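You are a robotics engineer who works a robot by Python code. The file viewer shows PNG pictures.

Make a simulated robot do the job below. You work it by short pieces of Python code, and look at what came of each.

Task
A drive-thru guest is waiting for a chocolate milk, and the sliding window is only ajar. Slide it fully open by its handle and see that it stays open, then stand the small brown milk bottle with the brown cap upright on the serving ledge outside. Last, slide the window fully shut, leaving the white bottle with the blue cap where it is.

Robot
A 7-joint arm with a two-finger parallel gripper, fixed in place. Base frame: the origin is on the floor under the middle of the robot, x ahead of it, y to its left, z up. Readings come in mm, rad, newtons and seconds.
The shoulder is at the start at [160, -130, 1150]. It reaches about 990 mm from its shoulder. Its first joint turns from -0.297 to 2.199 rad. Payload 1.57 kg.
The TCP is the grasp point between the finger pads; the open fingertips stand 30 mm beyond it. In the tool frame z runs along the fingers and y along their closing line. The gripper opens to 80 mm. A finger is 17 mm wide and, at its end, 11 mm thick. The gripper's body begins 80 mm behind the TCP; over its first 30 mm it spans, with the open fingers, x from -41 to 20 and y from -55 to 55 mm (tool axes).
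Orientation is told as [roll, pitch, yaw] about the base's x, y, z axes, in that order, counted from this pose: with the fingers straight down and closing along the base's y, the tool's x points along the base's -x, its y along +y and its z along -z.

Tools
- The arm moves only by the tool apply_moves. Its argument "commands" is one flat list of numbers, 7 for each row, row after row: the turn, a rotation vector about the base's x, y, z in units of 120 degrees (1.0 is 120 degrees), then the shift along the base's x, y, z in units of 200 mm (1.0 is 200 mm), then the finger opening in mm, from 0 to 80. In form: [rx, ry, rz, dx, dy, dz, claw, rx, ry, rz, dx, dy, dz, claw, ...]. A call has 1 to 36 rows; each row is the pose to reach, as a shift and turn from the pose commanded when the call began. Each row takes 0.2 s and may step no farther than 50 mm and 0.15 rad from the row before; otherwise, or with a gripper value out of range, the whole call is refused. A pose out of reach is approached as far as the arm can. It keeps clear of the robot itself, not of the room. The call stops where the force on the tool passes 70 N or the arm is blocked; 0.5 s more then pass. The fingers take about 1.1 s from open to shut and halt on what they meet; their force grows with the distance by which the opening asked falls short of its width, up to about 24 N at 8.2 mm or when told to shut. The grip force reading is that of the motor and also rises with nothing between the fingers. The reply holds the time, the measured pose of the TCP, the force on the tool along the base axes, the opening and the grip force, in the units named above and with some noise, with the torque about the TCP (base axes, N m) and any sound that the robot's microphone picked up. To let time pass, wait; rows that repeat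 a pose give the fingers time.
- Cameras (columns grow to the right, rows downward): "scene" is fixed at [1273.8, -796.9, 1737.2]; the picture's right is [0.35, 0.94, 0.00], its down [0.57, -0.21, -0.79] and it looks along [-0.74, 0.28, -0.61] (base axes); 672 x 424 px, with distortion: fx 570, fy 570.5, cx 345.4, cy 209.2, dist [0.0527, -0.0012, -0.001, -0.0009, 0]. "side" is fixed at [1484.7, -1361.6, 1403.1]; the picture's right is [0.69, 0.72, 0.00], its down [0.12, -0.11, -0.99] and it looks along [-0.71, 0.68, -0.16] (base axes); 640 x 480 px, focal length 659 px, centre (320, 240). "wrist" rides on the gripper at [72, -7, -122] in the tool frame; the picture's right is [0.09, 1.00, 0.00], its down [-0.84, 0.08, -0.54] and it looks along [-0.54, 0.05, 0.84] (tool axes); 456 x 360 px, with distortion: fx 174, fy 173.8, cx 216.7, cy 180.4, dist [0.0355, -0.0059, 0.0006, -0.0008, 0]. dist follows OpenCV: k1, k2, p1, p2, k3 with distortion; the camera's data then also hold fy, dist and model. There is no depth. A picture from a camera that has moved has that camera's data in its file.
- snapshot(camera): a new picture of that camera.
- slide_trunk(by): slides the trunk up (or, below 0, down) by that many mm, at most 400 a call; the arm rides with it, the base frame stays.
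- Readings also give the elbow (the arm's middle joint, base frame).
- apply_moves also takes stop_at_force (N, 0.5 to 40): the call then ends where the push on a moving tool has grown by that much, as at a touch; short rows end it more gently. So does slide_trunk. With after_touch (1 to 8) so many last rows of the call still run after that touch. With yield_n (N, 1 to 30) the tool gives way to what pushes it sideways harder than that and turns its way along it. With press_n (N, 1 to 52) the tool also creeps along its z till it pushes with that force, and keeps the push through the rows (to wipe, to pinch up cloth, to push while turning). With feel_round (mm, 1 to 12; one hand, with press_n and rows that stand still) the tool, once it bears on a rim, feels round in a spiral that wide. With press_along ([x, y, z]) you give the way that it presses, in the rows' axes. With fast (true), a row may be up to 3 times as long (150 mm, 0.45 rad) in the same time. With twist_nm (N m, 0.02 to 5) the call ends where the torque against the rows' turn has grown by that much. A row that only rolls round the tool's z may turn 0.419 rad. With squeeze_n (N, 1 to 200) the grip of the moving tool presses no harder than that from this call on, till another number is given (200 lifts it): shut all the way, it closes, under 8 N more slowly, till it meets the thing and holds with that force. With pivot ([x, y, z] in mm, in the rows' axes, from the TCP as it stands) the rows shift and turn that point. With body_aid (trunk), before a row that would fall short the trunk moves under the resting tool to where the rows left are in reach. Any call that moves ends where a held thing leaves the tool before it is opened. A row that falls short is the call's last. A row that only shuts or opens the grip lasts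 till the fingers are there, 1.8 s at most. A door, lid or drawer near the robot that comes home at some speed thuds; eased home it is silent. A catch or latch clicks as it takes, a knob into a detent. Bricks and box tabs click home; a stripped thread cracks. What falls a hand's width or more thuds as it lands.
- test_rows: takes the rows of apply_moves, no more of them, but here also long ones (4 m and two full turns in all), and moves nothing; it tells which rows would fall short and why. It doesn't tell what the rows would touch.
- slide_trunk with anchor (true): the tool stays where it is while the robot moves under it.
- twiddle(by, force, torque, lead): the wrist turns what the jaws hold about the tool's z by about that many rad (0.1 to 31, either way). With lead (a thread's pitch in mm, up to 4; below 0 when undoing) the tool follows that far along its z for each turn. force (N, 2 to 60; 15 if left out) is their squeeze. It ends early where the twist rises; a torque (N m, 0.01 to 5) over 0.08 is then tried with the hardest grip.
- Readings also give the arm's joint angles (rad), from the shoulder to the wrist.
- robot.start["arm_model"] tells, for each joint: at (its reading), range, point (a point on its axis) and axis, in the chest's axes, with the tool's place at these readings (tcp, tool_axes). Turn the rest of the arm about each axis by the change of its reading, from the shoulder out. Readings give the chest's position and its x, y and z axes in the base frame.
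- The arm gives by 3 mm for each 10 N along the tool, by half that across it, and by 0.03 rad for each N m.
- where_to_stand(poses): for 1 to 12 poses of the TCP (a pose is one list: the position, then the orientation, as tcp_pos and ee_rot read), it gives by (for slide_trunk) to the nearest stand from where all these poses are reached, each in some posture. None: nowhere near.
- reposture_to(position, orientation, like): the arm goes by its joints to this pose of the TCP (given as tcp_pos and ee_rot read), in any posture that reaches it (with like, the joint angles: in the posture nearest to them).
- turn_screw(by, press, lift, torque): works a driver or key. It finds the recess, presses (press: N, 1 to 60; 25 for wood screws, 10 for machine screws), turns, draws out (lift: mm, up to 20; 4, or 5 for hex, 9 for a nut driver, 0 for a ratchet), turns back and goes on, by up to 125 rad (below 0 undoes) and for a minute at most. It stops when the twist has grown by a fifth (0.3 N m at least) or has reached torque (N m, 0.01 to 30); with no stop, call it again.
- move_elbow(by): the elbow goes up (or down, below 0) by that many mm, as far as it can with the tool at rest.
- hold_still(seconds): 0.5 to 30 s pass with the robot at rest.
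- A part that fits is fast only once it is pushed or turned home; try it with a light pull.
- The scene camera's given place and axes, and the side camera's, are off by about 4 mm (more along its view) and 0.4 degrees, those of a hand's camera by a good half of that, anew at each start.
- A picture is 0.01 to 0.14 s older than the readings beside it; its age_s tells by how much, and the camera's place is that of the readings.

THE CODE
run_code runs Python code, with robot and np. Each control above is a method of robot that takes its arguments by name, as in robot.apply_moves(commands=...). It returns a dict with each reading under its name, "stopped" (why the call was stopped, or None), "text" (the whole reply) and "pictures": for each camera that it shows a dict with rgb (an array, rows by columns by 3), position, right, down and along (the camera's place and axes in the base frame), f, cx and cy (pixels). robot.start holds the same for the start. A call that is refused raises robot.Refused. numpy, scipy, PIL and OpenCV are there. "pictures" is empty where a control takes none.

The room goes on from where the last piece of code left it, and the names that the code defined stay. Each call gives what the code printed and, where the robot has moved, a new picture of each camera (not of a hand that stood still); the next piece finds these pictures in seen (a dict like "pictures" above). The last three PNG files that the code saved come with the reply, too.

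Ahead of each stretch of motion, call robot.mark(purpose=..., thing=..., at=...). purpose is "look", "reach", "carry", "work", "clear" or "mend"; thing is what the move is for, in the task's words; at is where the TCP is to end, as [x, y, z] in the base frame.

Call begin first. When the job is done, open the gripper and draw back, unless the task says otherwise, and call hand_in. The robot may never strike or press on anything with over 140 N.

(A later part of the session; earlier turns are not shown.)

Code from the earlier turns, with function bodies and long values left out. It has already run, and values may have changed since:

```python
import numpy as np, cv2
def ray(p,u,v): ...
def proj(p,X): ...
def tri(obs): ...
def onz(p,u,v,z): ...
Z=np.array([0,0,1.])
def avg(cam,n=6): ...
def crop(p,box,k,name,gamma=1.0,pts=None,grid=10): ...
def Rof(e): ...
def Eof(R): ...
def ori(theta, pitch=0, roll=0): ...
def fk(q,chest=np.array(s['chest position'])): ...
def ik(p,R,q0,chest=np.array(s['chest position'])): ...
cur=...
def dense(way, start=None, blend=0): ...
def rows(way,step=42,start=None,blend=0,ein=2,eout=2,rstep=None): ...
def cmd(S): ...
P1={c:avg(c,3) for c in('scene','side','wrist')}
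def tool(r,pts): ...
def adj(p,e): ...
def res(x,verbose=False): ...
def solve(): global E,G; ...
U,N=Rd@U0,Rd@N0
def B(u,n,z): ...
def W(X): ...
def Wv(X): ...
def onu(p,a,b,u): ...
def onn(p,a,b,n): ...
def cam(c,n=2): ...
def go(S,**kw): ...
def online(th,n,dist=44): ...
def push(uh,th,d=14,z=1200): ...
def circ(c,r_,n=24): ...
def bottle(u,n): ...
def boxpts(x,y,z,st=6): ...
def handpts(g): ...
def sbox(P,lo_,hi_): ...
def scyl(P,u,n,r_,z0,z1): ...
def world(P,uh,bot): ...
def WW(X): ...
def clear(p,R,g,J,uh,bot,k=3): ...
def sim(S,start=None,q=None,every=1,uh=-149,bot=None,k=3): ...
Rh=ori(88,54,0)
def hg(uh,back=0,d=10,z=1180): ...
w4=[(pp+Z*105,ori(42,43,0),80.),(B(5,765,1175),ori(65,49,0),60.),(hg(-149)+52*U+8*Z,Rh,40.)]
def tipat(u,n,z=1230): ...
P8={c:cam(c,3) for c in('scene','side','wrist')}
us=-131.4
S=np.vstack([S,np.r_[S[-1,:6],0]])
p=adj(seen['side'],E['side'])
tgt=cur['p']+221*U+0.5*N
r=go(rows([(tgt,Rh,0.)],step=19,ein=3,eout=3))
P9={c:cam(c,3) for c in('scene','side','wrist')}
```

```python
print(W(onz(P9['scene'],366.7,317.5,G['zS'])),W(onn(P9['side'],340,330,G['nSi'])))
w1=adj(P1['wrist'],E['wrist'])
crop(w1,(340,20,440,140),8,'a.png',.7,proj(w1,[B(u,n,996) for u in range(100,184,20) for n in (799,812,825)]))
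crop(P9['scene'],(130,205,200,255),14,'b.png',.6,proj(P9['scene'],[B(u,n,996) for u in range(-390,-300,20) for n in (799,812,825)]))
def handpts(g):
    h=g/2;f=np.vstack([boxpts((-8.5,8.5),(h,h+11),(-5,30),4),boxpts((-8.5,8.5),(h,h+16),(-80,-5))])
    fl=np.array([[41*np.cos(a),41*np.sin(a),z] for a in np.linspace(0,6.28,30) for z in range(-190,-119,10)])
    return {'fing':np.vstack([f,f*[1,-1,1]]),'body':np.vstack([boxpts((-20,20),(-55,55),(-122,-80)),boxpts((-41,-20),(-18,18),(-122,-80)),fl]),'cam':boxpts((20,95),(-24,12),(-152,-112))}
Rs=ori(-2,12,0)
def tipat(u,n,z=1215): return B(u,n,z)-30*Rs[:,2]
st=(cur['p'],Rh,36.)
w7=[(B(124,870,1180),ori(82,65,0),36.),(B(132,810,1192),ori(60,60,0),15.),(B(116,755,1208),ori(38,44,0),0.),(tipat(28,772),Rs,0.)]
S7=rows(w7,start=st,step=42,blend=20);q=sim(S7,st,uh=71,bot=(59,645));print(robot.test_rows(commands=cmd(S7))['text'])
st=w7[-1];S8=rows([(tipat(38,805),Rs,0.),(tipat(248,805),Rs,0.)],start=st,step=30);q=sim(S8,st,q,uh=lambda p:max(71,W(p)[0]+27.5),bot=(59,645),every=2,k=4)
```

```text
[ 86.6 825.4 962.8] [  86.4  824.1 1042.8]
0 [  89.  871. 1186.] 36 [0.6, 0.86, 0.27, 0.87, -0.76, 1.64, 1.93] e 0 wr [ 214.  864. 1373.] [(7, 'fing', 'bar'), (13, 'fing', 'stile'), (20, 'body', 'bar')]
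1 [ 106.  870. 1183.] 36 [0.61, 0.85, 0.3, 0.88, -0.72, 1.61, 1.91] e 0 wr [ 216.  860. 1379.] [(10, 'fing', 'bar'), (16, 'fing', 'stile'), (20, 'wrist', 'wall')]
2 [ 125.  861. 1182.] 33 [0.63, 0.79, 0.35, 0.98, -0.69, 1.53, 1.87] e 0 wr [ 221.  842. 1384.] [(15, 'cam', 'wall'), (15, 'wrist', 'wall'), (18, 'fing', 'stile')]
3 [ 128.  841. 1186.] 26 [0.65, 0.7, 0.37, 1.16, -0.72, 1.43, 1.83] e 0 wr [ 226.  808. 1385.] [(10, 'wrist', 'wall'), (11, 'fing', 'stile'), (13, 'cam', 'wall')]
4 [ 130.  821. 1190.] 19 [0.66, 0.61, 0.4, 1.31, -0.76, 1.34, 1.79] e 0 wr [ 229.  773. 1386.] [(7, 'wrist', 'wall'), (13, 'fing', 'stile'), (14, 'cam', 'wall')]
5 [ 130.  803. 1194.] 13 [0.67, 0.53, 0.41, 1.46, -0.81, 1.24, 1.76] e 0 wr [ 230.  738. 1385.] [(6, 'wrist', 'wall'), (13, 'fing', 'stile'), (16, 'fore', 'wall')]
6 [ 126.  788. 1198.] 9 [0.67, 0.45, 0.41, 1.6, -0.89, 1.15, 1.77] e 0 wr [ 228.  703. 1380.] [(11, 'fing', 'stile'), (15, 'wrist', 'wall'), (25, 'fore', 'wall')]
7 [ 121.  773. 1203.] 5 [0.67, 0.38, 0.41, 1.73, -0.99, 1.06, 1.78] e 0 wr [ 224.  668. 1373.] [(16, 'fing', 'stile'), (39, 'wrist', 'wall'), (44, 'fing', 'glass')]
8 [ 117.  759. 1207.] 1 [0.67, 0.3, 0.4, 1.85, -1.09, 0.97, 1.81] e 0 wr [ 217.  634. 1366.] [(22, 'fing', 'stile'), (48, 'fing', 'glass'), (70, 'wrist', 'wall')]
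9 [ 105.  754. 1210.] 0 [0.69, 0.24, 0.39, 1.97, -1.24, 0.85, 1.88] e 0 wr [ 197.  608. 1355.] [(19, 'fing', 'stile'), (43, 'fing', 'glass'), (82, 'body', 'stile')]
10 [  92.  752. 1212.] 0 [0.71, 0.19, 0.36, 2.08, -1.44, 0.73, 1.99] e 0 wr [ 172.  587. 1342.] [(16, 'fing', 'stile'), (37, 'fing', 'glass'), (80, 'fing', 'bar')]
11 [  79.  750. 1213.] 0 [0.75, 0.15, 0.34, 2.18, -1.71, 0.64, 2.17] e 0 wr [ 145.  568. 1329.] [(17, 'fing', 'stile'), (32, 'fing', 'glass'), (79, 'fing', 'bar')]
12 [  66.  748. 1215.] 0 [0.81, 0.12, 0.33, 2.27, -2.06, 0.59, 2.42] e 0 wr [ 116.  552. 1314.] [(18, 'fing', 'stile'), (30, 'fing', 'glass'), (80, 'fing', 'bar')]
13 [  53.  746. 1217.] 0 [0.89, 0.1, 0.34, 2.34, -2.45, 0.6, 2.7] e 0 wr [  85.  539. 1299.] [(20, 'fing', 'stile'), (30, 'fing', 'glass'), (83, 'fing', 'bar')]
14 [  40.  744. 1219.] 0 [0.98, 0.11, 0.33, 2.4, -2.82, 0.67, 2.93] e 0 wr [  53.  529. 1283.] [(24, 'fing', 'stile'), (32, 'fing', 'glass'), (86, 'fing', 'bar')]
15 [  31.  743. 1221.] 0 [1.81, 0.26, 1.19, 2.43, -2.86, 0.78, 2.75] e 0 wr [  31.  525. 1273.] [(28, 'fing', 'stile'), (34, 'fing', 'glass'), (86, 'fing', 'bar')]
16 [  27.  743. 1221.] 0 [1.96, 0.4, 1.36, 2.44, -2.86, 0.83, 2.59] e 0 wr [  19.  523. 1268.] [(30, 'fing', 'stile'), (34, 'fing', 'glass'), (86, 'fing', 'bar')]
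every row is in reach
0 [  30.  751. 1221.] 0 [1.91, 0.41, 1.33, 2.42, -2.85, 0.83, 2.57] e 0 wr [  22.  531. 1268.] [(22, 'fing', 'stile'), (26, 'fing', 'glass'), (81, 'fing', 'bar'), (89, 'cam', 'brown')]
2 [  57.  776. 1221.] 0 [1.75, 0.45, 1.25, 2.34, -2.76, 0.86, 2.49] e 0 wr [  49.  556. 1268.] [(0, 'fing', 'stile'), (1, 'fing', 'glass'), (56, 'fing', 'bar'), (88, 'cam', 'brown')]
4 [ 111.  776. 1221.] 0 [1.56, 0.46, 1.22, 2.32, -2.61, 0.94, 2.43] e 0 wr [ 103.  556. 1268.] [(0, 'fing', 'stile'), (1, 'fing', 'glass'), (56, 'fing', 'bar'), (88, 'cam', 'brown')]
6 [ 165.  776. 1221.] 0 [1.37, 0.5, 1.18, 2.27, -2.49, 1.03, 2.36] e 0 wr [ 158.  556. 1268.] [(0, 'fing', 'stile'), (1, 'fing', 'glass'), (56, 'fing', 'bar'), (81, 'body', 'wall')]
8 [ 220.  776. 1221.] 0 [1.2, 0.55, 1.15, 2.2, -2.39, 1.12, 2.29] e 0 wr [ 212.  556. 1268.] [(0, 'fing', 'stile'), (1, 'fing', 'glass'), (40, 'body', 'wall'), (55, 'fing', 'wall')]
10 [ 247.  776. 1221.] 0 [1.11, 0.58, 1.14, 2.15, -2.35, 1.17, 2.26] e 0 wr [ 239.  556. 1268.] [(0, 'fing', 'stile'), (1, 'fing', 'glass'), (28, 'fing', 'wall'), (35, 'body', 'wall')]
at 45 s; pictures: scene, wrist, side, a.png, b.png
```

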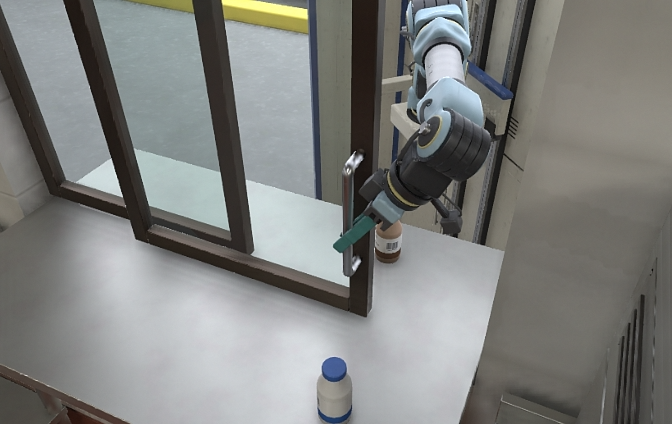

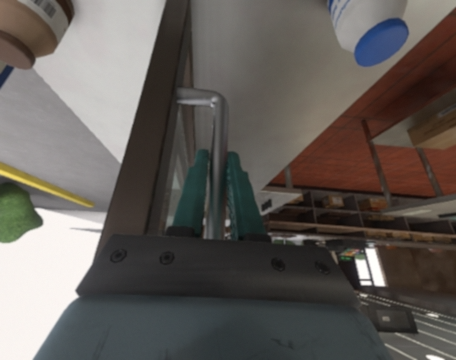

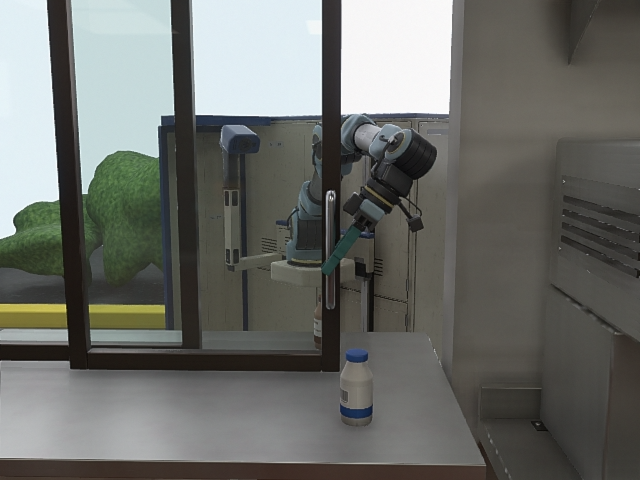

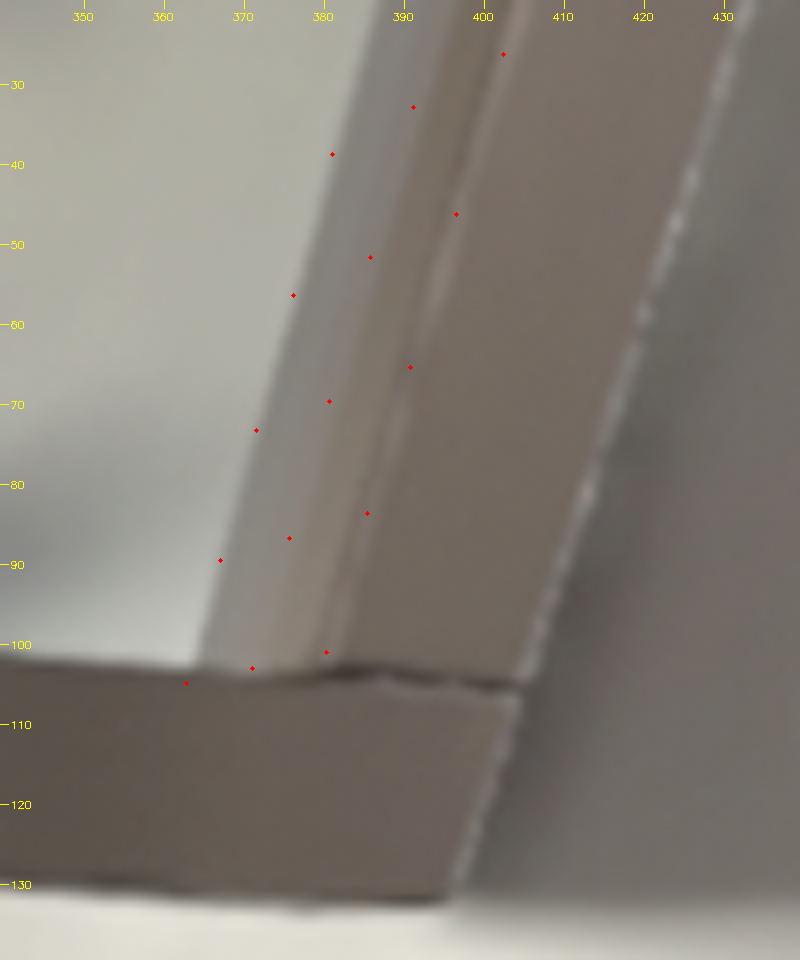

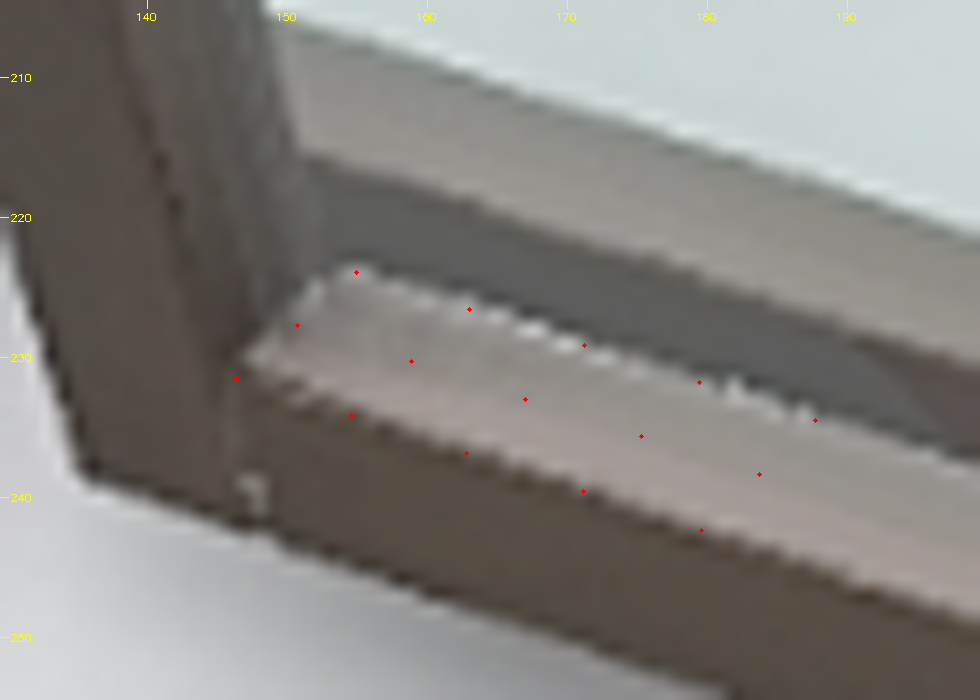

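```python
Rs=ori(-3,32,0)
def tipat(u,n,z=1320): return B(u,n,z)-30*Rs[:,2]
st=(cur['p'],Rh,36.)
w7=[(B(123,870,1182),ori(82,65,0),36.),(B(130,805,1215),ori(58,62,0),12.),(B(113,752,1265),ori(34,50,0),0.),(tipat(26,778),Rs,0.)]
S7=rows(w7,start=st,step=38,blend=20);q=sim(S7,st,uh=70,bot=(59,645));print(robot.test_rows(commands=cmd(S7))['text'])
st=w7[-1];S8=rows([(tipat(36,804),Rs,0.),(tipat(248,804),Rs,0.)],start=st,step=30);q=sim(S8,st,q,uh=lambda p:max(70,W(p)[0]+27.5),bot=(59,645),every=2,k=4)
```

```text
0 [  88.  871. 1187.] 36 [0.6, 0.86, 0.27, 0.87, -0.76, 1.64, 1.93] e 0 wr [ 213.  864. 1374.] [(7, 'fing', 'bar'), (13, 'fing', 'stile'), (20, 'body', 'bar')]
1 [ 104.  870. 1185.] 36 [0.61, 0.85, 0.3, 0.88, -0.72, 1.61, 1.91] e 0 wr [ 216.  861. 1380.] [(9, 'fing', 'bar'), (15, 'fing', 'stile'), (21, 'wrist', 'wall')]
2 [ 123.  864. 1185.] 34 [0.63, 0.81, 0.35, 0.94, -0.68, 1.55, 1.87] e 0 wr [ 218.  847. 1388.] [(17, 'cam', 'wall'), (18, 'wrist', 'wall'), (19, 'fing', 'stile')]
3 [ 126.  846. 1194.] 27 [0.65, 0.71, 0.38, 1.1, -0.7, 1.46, 1.82] e 0 wr [ 220.  816. 1396.] [(12, 'fing', 'stile'), (16, 'cam', 'wall'), (16, 'wrist', 'wall')]
4 [ 128.  827. 1204.] 20 [0.67, 0.63, 0.4, 1.24, -0.72, 1.39, 1.76] e 0 wr [ 221.  786. 1404.] [(12, 'fing', 'stile'), (15, 'wrist', 'wall'), (18, 'cam', 'wall')]
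5 [ 129.  809. 1213.] 14 [0.7, 0.54, 0.43, 1.36, -0.73, 1.32, 1.7] e 0 wr [ 220.  755. 1412.] [(14, 'fing', 'stile'), (16, 'wrist', 'wall'), (22, 'cam', 'wall')]
6 [ 126.  794. 1225.] 9 [0.72, 0.46, 0.45, 1.47, -0.77, 1.24, 1.65] e 0 wr [ 217.  724. 1419.] [(12, 'fing', 'stile'), (20, 'wrist', 'wall'), (30, 'fore', 'wall')]
7 [ 122.  780. 1238.] 6 [0.74, 0.38, 0.46, 1.57, -0.81, 1.16, 1.6] e 0 wr [ 211.  693. 1426.] [(14, 'fing', 'stile'), (35, 'wrist', 'wall'), (44, 'fing', 'glass')]
8 [ 118.  767. 1251.] 3 [0.76, 0.3, 0.47, 1.67, -0.84, 1.07, 1.54] e 0 wr [ 204.  663. 1432.] [(19, 'fing', 'stile'), (47, 'fing', 'glass'), (58, 'wrist', 'wall')]
9 [ 112.  754. 1264.] 1 [0.79, 0.22, 0.48, 1.76, -0.87, 0.98, 1.47] e 0 wr [ 193.  635. 1437.] [(25, 'fing', 'stile'), (50, 'fing', 'glass'), (67, 'fing', 'bar')]
10 [  99.  752. 1276.] 0 [0.84, 0.15, 0.47, 1.83, -0.88, 0.84, 1.38] e 0 wr [ 169.  616. 1441.] [(20, 'fing', 'stile'), (43, 'fing', 'glass'), (55, 'fing', 'bar')]
11 [  84.  752. 1288.] 0 [0.89, 0.08, 0.44, 1.9, -0.87, 0.69, 1.28] e 0 wr [ 141.  601. 1445.] [(17, 'fing', 'stile'), (35, 'fing', 'glass'), (45, 'fing', 'bar')]
12 [  69.  752. 1300.] 0 [0.93, 0.03, 0.41, 1.95, -0.83, 0.54, 1.13] e 0 wr [ 112.  588. 1448.] [(16, 'fing', 'stile'), (29, 'fing', 'glass'), (42, 'fing', 'bar')]
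13 [  54.  752. 1312.] 0 [0.97, -0.02, 0.36, 1.99, -0.72, 0.38, 0.92] e 0 wr [  80.  577. 1451.] [(16, 'fing', 'stile'), (26, 'fing', 'glass'), (41, 'fing', 'bar')]
14 [  40.  752. 1324.] 0 [0.92, -0.06, 0.22, 2.02, -0.43, 0.24, 0.52] e 0 wr [  48.  568. 1453.] [(17, 'fing', 'stile'), (26, 'fing', 'glass'), (44, 'fing', 'bar')]
15 [  30.  753. 1332.] 0 [0.77, -0.07, 0.02, 2.03, -0.06, 0.19, 0.08] e 0 wr [  26.  564. 1454.] [(21, 'fing', 'stile'), (26, 'fing', 'glass'), (50, 'fing', 'bar')]
16 [  25.  753. 1336.] 0 [0.65, -0.08, -0.12, 2.03, 0.17, 0.17, -0.2] e 0 wr [  15.  562. 1455.] [(24, 'fing', 'stile'), (25, 'fing', 'glass'), (53, 'fing', 'bar')]
every row is in reach
0 [  28.  762. 1336.] 0 [0.65, -0.05, -0.11, 2.01, 0.15, 0.17, -0.17] e 0 wr [  18.  571. 1455.] [(16, 'fing', 'glass'), (16, 'fing', 'stile'), (44, 'fing', 'bar'), (85, 'body', 'stile')]
2 [  67.  779. 1336.] 0 [0.62, -0.01, -0.05, 1.96, -0.28, 0.18, 0.31] e 0 wr [  57.  588. 1455.] [(-1, 'fing', 'glass'), (-1, 'fing', 'stile'), (26, 'fing', 'bar'), (67, 'body', 'stile')]
4 [ 127.  779. 1336.] 0 [0.52, 0.02, 0.0, 1.93, -0.77, 0.26, 0.86] e 0 wr [ 117.  588. 1455.] [(-1, 'fing', 'glass'), (-1, 'fing', 'stile'), (26, 'fing', 'bar'), (67, 'body', 'stile')]
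6 [ 187.  779. 1336.] 0 [0.42, 0.07, 0.04, 1.87, -0.97, 0.37, 1.13] e 0 wr [ 177.  588. 1455.] [(-1, 'fing', 'glass'), (-1, 'fing', 'stile'), (26, 'fing', 'bar'), (55, 'body', 'wall')]
8 [ 237.  779. 1336.] 0 [0.34, 0.12, 0.08, 1.81, -1.04, 0.46, 1.24] e 0 wr [ 227.  588. 1455.] [(-1, 'fing', 'glass'), (-1, 'fing', 'stile'), (17, 'body', 'wall'), (26, 'fing', 'bar')]
9 [ 247.  779. 1336.] 0 [0.33, 0.13, 0.08, 1.79, -1.05, 0.48, 1.26] e 0 wr [ 237.  588. 1455.] [(-1, 'fing', 'glass'), (-1, 'fing', 'stile'), (16, 'body', 'wall'), (26, 'fing', 'bar')]
at 45 s; pictures: scene, wrist, side
```

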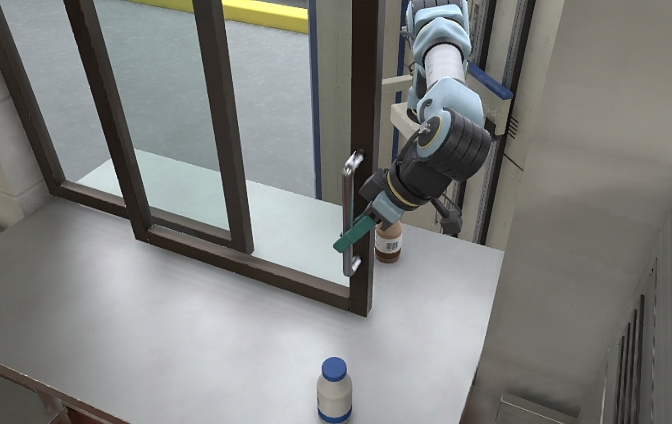

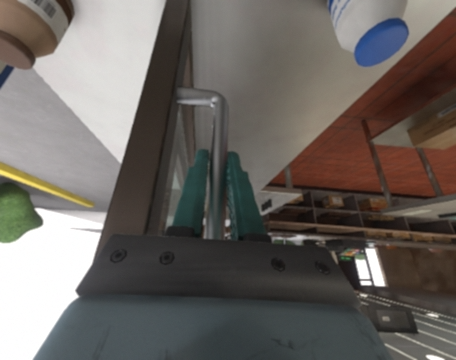

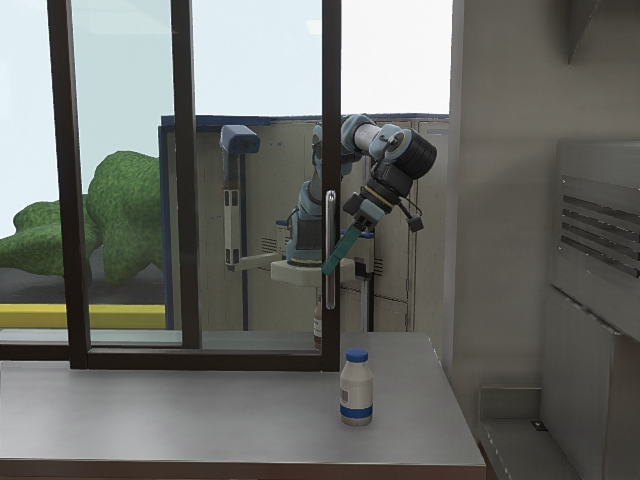

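```python
Rs=ori(-3,34,0)
def tipat(u,n,z=1335): return B(u,n,z)-30*Rs[:,2]
robot.mark(purpose='clear',thing='window handle',at=cur['p'].tolist())
r=go(np.array([[0,0,0,0,0,0,36.]]))
w7=[(B(123,870,1182),ori(82,65,0),36.),(B(131,805,1217),ori(58,62,0),12.),(B(113,750,1272),ori(34,50,0),0.),(B(42,750,1338),ori(3,37,0),0.),(tipat(28,786),Rs,0.)]
robot.mark(purpose='reach',thing='sliding window',at=tipat(41,804).tolist())
r=go(rows(w7,step=33,blend=18))
P10={c:cam(c,3) for c in('scene','side','wrist')};r10=r
us=86.5
crop(P10['wrist'],(120,60,340,250),5,'a.png',.8,proj(P10['wrist'],[B(u,n,z) for z in range(1250,1400,20) for u,n in [(us,799),(us-33.3,799),(us-33.3,811),(us-33.3,824.5)]]))
```

```text
time: 46.1
tcp_pos: [672.8, -553.6, 1187.6]
ee_rot: [0.006, -0.622, -2.336]
contact_force: [0.0, -0.2, 0.7]
mean force: [-0.04, 0.04, 0.16]
moment: [-0.02, -0.01, -0.01]
grip_width: 35.7
gripper_force: 0.0
joint angles: [0.602, 0.853, 0.248, 0.885, -0.77, 1.646, 1.95]
elbow: [435.0, -308.6, 1387.5]
joints allow a turn about the tool's z of: [1.222, -5.061]
trunk travel left (down, up): [-725.0, 65.0]
chest position: [160.7, -0.0, 1149.0]
chest axes: [[1.0, 0.0, -0.0006], [0.0, 1.0, 0.0003], [0.0006, -0.0003, 1.0]]
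W tcp [  76.4  869.2 1187.6] aim [  79.9  871.1 1188.1] roterr 0.0145 F(u,n,z) [-0.1  0.1  0.7] elbow [  81.8  527.8 1387.5]
time: 50.5
tcp_pos: [559.1, -513.1, 1350.6]
ee_rot: [0.012, -0.964, -0.748]
contact_force: [0.2, 0.7, 0.3]
moment: [0.01, -0.03, 0.03]
grip_width: 0.0
gripper_force: 17.1
joint angles: [0.915, -0.056, 0.131, 1.941, 0.152, 0.298, -0.161]
elbow: [173.5, -141.4, 1554.7]
joints allow a turn about the tool's z of: [3.316, -2.967]
trunk travel left (down, up): [-725.0, 65.0]
chest position: [160.4, 0.2, 1149.0]
chest axes: [[1.0, 0.0, -0.0003], [0.0, 1.0, 0.0001], [0.0003, -0.0001, 1.0]]
W tcp [  24.7  760.1 1350.6] aim [  26.7  761.2 1351.8] roterr 0.0161 F(u,n,z) [ 0.6 -0.4  0.3] elbow [  15.4  224.6 1554.7]
at 51 s; pictures: scene, wrist, side, a.png
```

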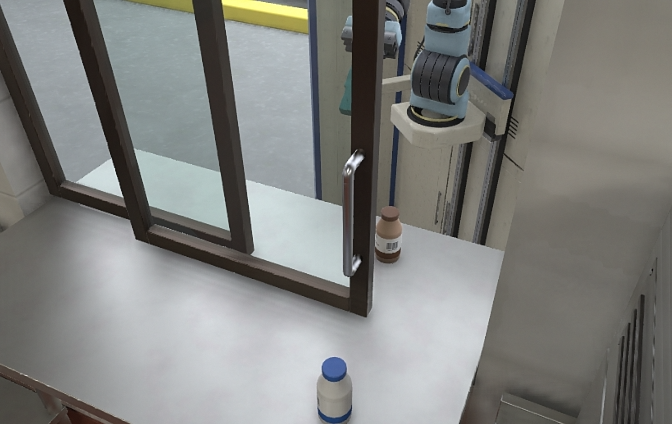

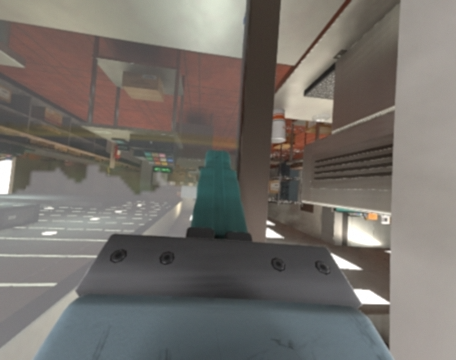

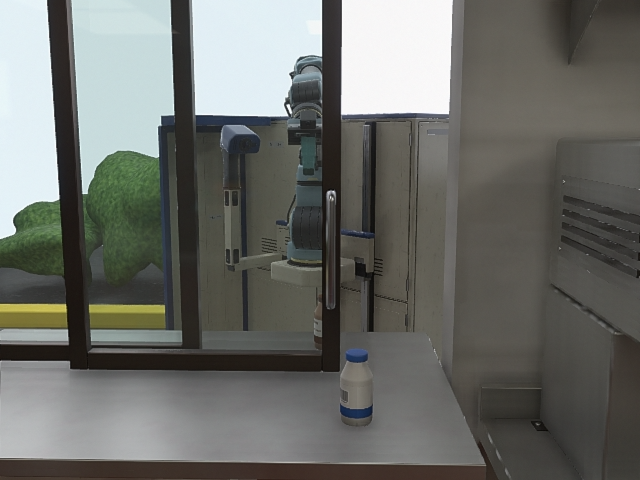

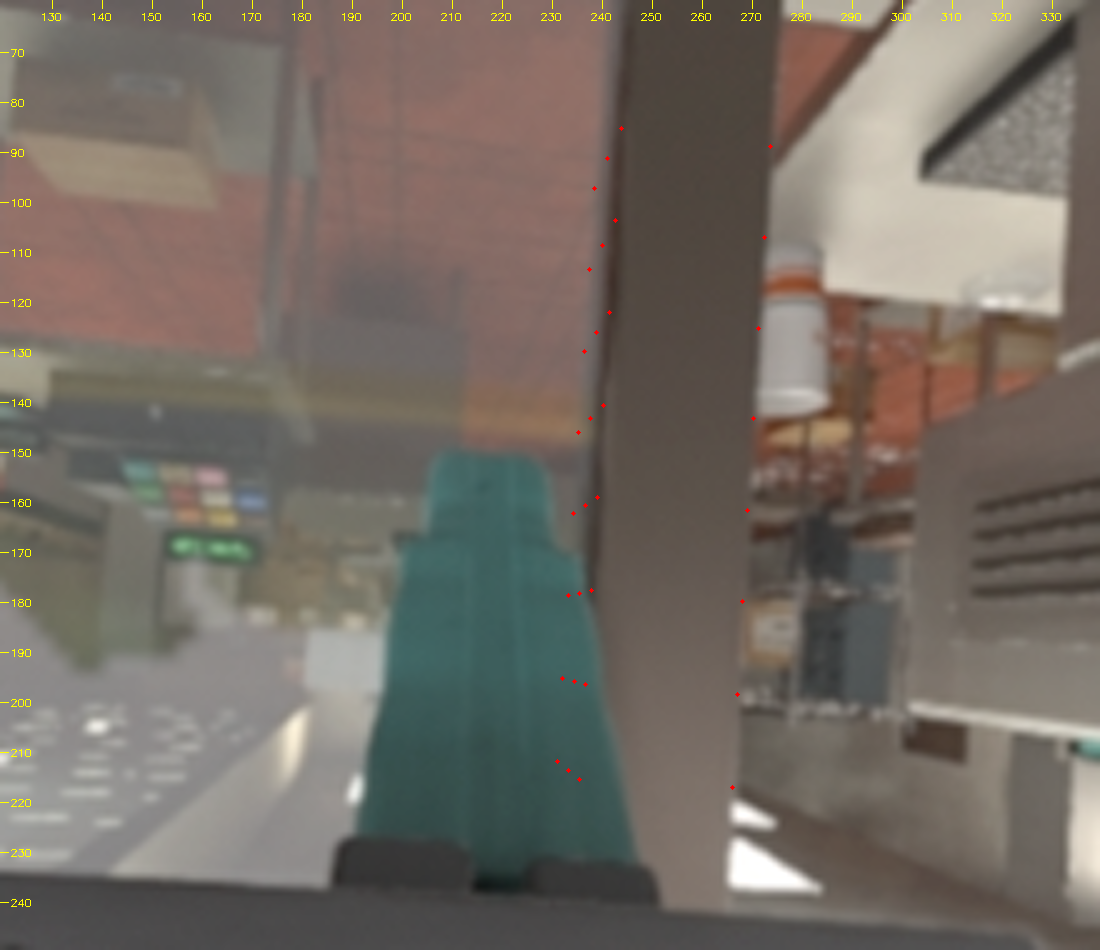

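```python
robot.mark(purpose='work',thing='sliding window',at=tipat(250,804.5).tolist())
r=go(rows([(tipat(37,804.5),Rs,0.),(tipat(70,804.5),Rs,0.)],step=6,blend=5,ein=0,eout=0),stop_at_force=16)
p=cam('side',1);print(np.round(p['f32'][80,345:365].mean(1)))
```

```text
time: 53.0
tcp_pos: [599.6, -497.8, 1352.0]
ee_rot: [0.003, -0.968, -0.748]
contact_force: [-4.3, -3.1, 1.5]
moment: [-0.03, 0.02, -0.17]
grip_width: 0.0
gripper_force: 17.4
joint angles: [0.883, -0.007, 0.208, 1.892, -0.18, 0.295, 0.215]
elbow: [187.7, -151.5, 1552.2]
joints allow a turn about the tool's z of: [2.793, -3.142]
trunk travel left (down, up): [-725.0, 65.0]
chest position: [160.1, 0.1, 1149.0]
chest axes: [[1.0, 0.0, -0.0001], [0.0, 1.0, 0.0002], [0.0001, -0.0002, 1.0]]
W tcp [  64.2  777.9 1352. ] aim [  68.7  779.7 1351.8] roterr 0.0164 F(u,n,z) [-5.2 -0.9  1.5] elbow [  18.3  241.8 1552.2]
[ 45.  46.  47.  48.  50.  50.  54.  55.  50.  80. 251. 248. 249. 248.
 247. 247. 247. 247. 247. 247.]
at 53 s; pictures: scene, wrist, side
```

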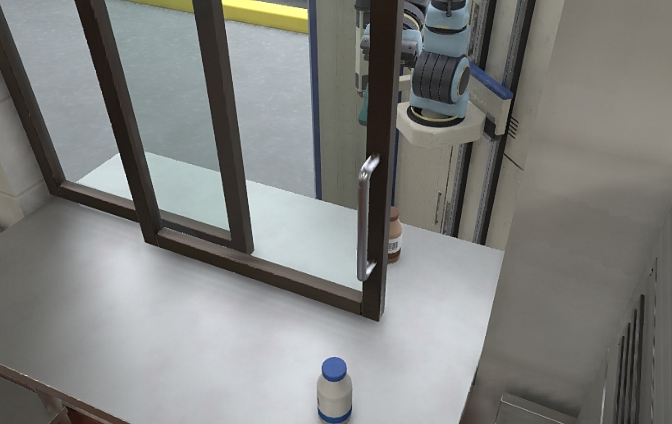

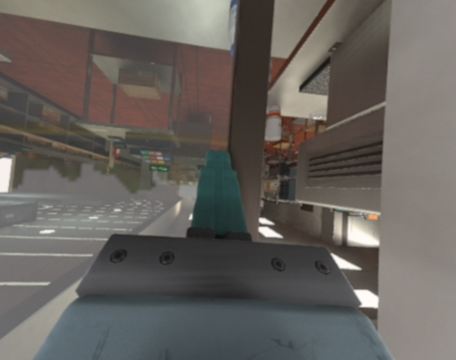

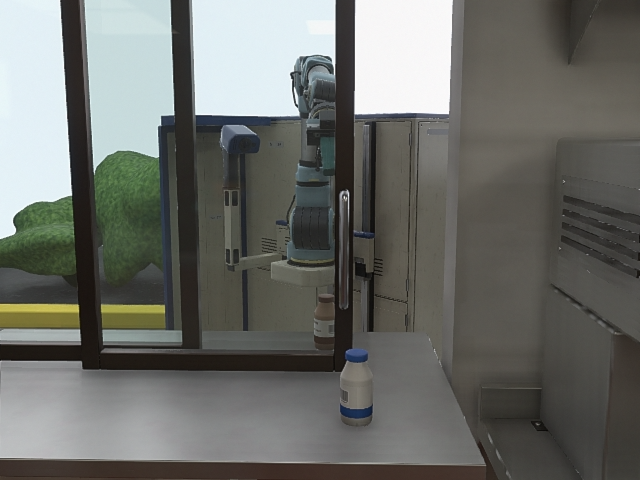

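```python
r=go(rows([(tipat(226,805),Rs,0.)],step=16,ein=2,eout=2))
if not r['stopped'] and np.linalg.norm(r['contact_force'])<15:
    r=go(rows([(tipat(262,805),Rs,0.)],step=3.5,ein=0,eout=1),stop_at_force=12)
P11={c:cam(c,3) for c in('scene','side','wrist')}
crop(P11['side'],(400,290,480,400),8,'a.png',.6)
crop(P11['wrist'],(150,0,380,250),4,'b.png',.8)
```

```text
time: 55.8
tcp_pos: [711.2, -386.7, 1351.6]
ee_rot: [0.001, -0.968, -0.746]
contact_force: [-6.0, -2.6, 0.3]
moment: [-0.04, 0.06, -0.14]
grip_width: 0.0
gripper_force: 17.3
joint angles: [0.614, 0.112, 0.337, 1.759, -0.885, 0.524, 1.059]
elbow: [233.4, -163.6, 1544.0]
joints allow a turn about the tool's z of: [1.92, -4.189]
trunk travel left (down, up): [-725.0, 65.0]
chest position: [160.1, 0.2, 1149.0]
chest axes: [[1.0, 0.0, -0.0001], [0.0, 1.0, 0.0001], [0.0001, -0.0001, 1.0]]
W tcp [ 221.7  778.4 1351.6] aim [ 224.7  780.2 1351.8] roterr 0.0161 F(u,n,z) [-6.1 -2.4  0.3] elbow [  42.   282.7 1544. ]
time: 58.1
tcp_pos: [724.7, -373.6, 1351.1]
ee_rot: [-0.002, -0.965, -0.744]
contact_force: [-2.8, 0.4, 0.7]
moment: [0.0, -0.04, -0.07]
grip_width: 0.0
gripper_force: 17.2
joint angles: [0.571, 0.138, 0.344, 1.728, -0.925, 0.571, 1.112]
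elbow: [244.6, -168.7, 1545.3]
joints allow a turn about the tool's z of: [1.92, -4.189]
trunk travel left (down, up): [-725.0, 65.0]
chest position: [159.6, -0.8, 1149.7]
chest axes: [[1.0, 0.0001, -0.0002], [-0.0001, 1.0, 0.0], [0.0002, 0.0, 1.0]]
heard: click
stopped in row 9: the force on the tool changed by as much as was asked; the commanded pose now lies on the row's line, as far along as the tool got
W tcp [ 240.5  778.7 1351.1] aim [ 260.7  780.2 1351.8] roterr 0.0184 F(u,n,z) [-1.7 -2.3  0.7] elbow [  46.3  294.2 1545.3]
at 58 s; pictures: scene, wrist, side, a.png, b.png
```

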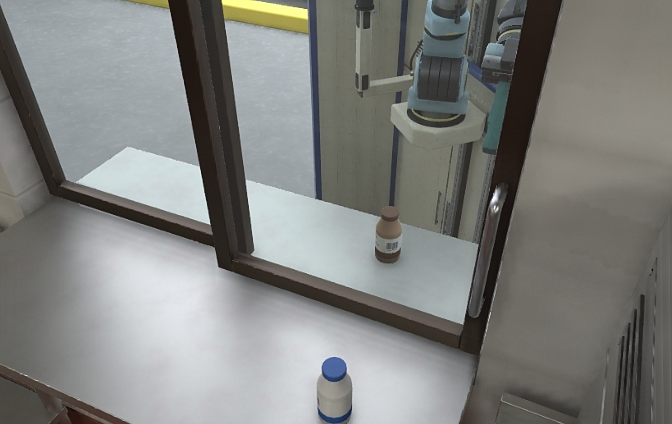

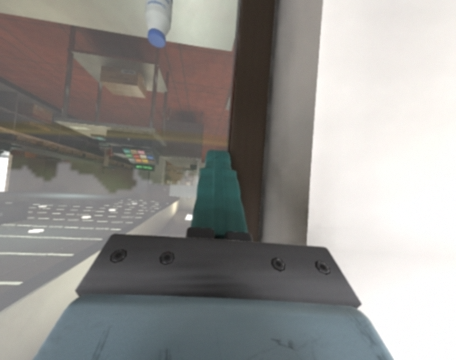

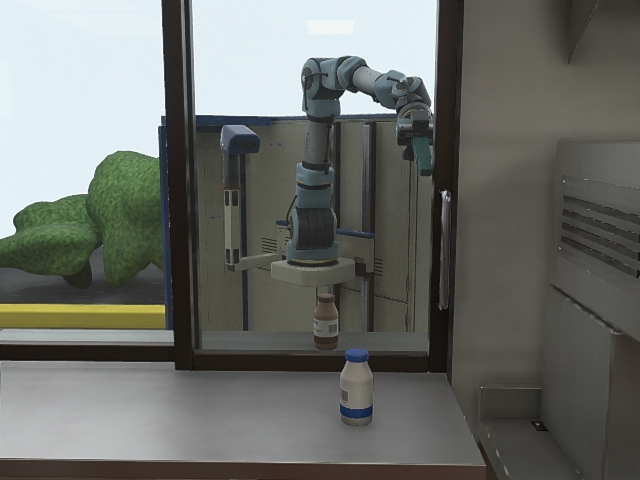

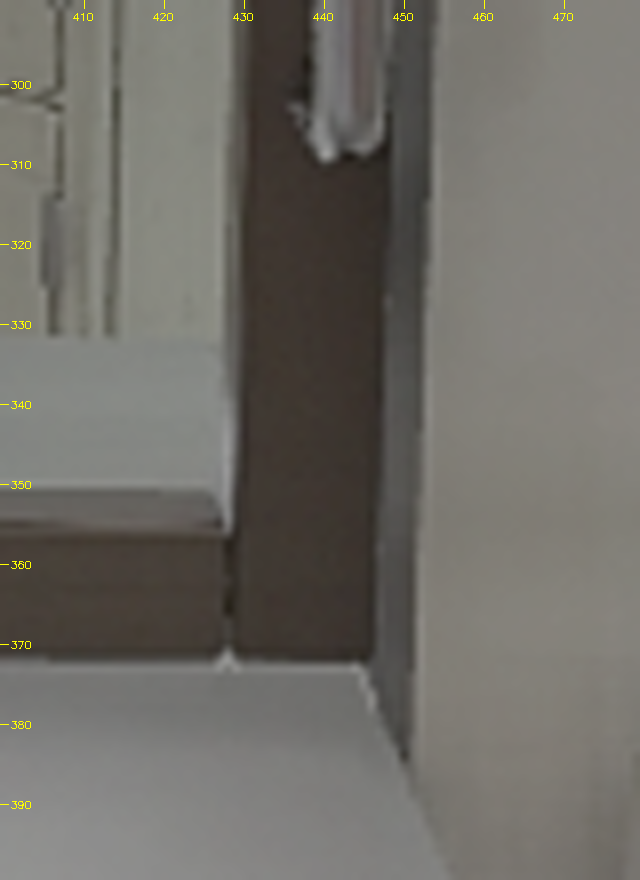

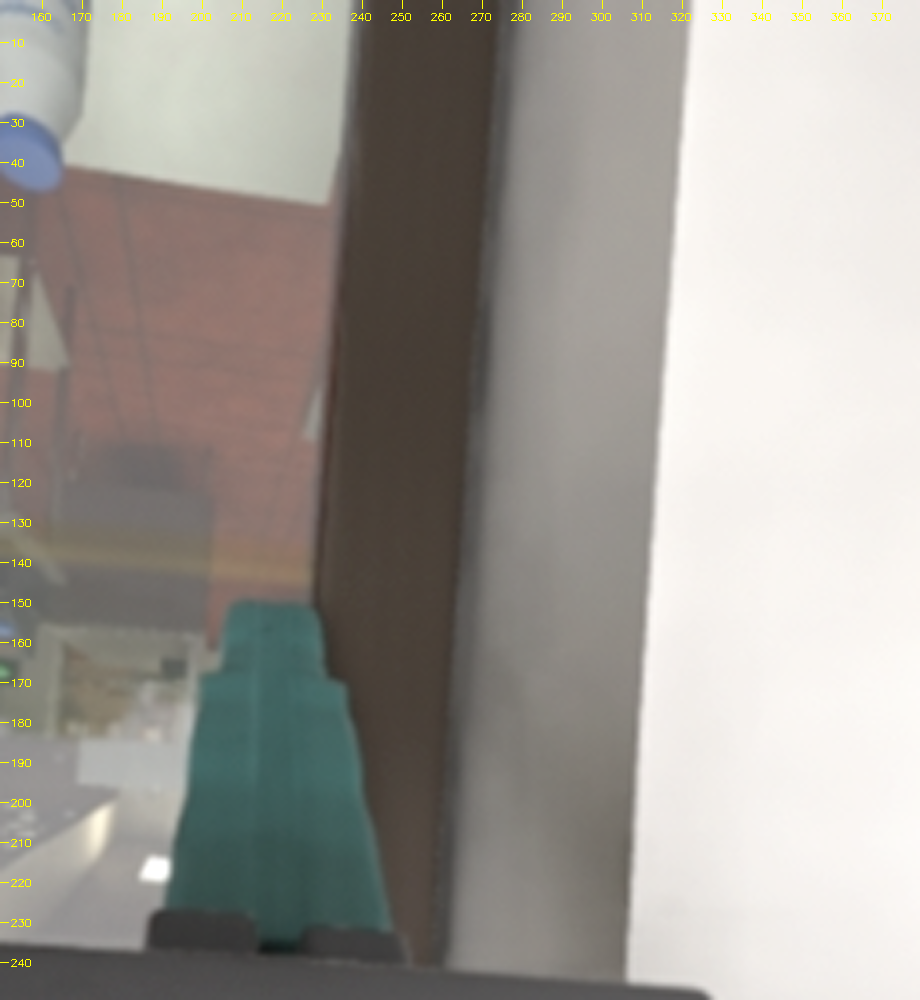

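```python
cur['R']=Rs;p0=cur['p'].copy();tgt=p0-135*N-25*U+45*Z
robot.mark(purpose='clear',thing='sliding window',at=tgt.tolist())
r=go(rows([(p0-35*N-8*U+10*Z,Rs,0.),(tgt,Rs,80.)],step=28,ein=3))
PF={c:cam(c,3) for c in('scene','side','wrist')}
print(np.round(PF['side']['f32'][340,425:452].mean(1)));print(np.round(P11['side']['f32'][340,425:452].mean(1)))
print('sash edge',W(onn(PF['side'],447,340,G['nSi'])))
crop(PF['scene'],(280,180,520,424),4,'a.png',.9,proj(PF['scene'],bottle(G['ub'],G['nb'])+bottle(59,645)))
```

```text
time: 60.8
tcp_pos: [611.9, -293.5, 1395.2]
ee_rot: [0.002, -0.966, -0.735]
contact_force: [-0.3, 1.3, -0.7]
moment: [-0.02, 0.0, 0.03]
grip_width: 79.7
gripper_force: 0.0
joint angles: [0.536, -0.211, 0.335, 1.957, -0.688, 0.628, 0.965]
elbow: [126.4, -92.8, 1550.2]
joints allow a turn about the tool's z of: [2.269, -4.189]
trunk travel left (down, up): [-725.0, 65.0]
chest position: [159.7, -0.6, 1149.7]
chest axes: [[1.0, 0.0, -0.0003], [0.0, 1.0, -0.0002], [0.0003, 0.0002, 1.0]]
W tcp [ 217.5  642.3 1395.2] aim [ 215.5  643.7 1396.1] roterr 0.0115 F(u,n,z) [ 0.7 -1.1 -0.7] elbow [  16.5  156.9 1550.2]
[93. 93. 92. 82. 50. 19. 21. 21. 21. 20. 21. 21. 21. 21. 20. 20. 19. 19.
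 19. 18. 17. 17. 16. 41. 42. 40. 38.]
[90. 91. 89. 83. 50. 18. 21. 21. 20. 21. 21. 20. 21. 21. 20. 20. 20. 20.
 18. 18. 17. 17. 16. 40. 40. 38. 38.]
sash edge [ 285.8  824.1 1024.9]
at 61 s; pictures: scene, wrist, side, a.png
```

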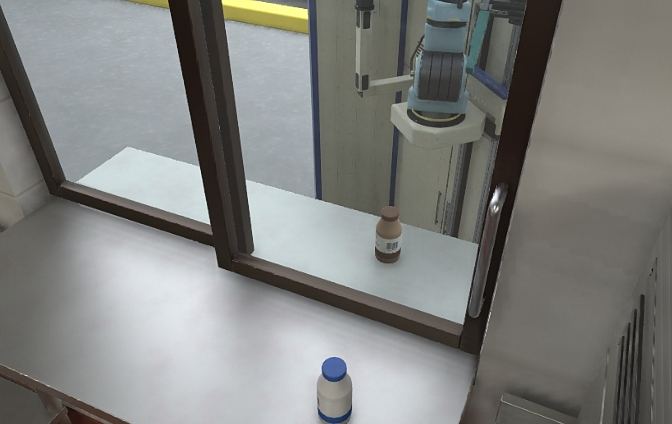

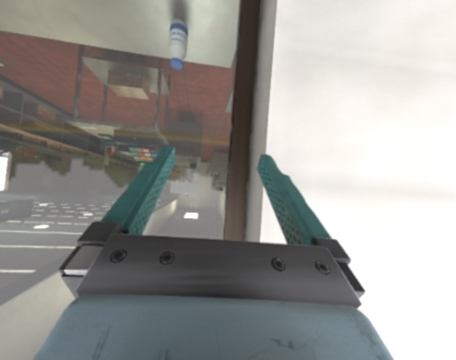

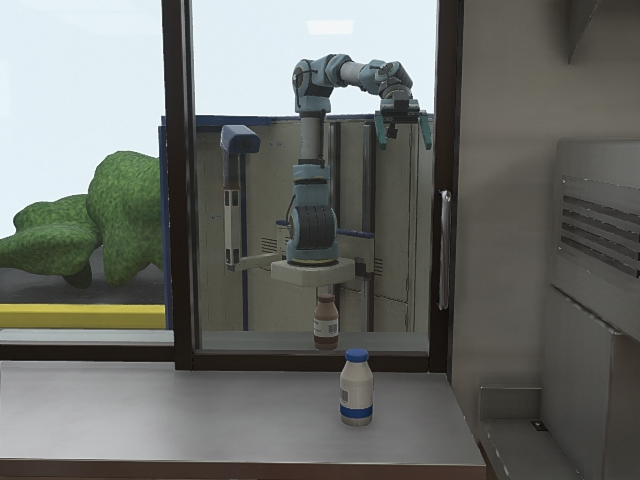

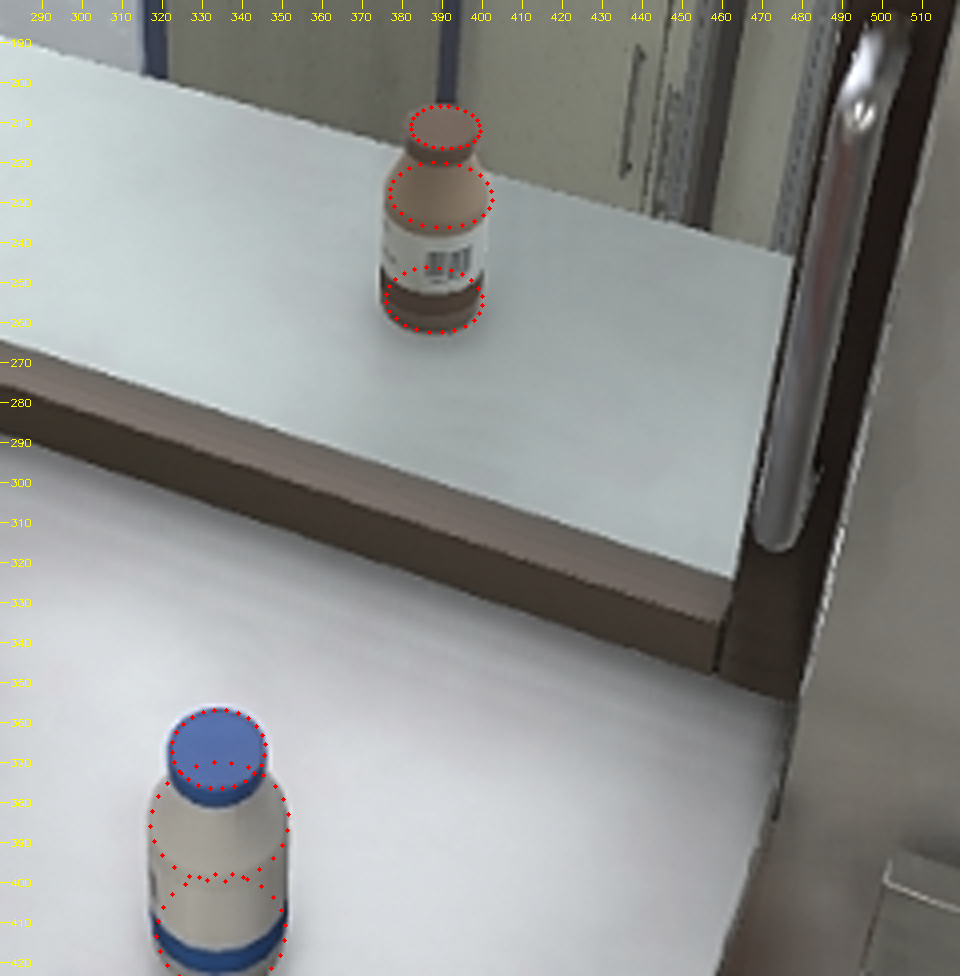

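Request:
hand_in()

```text
Handed in.
```

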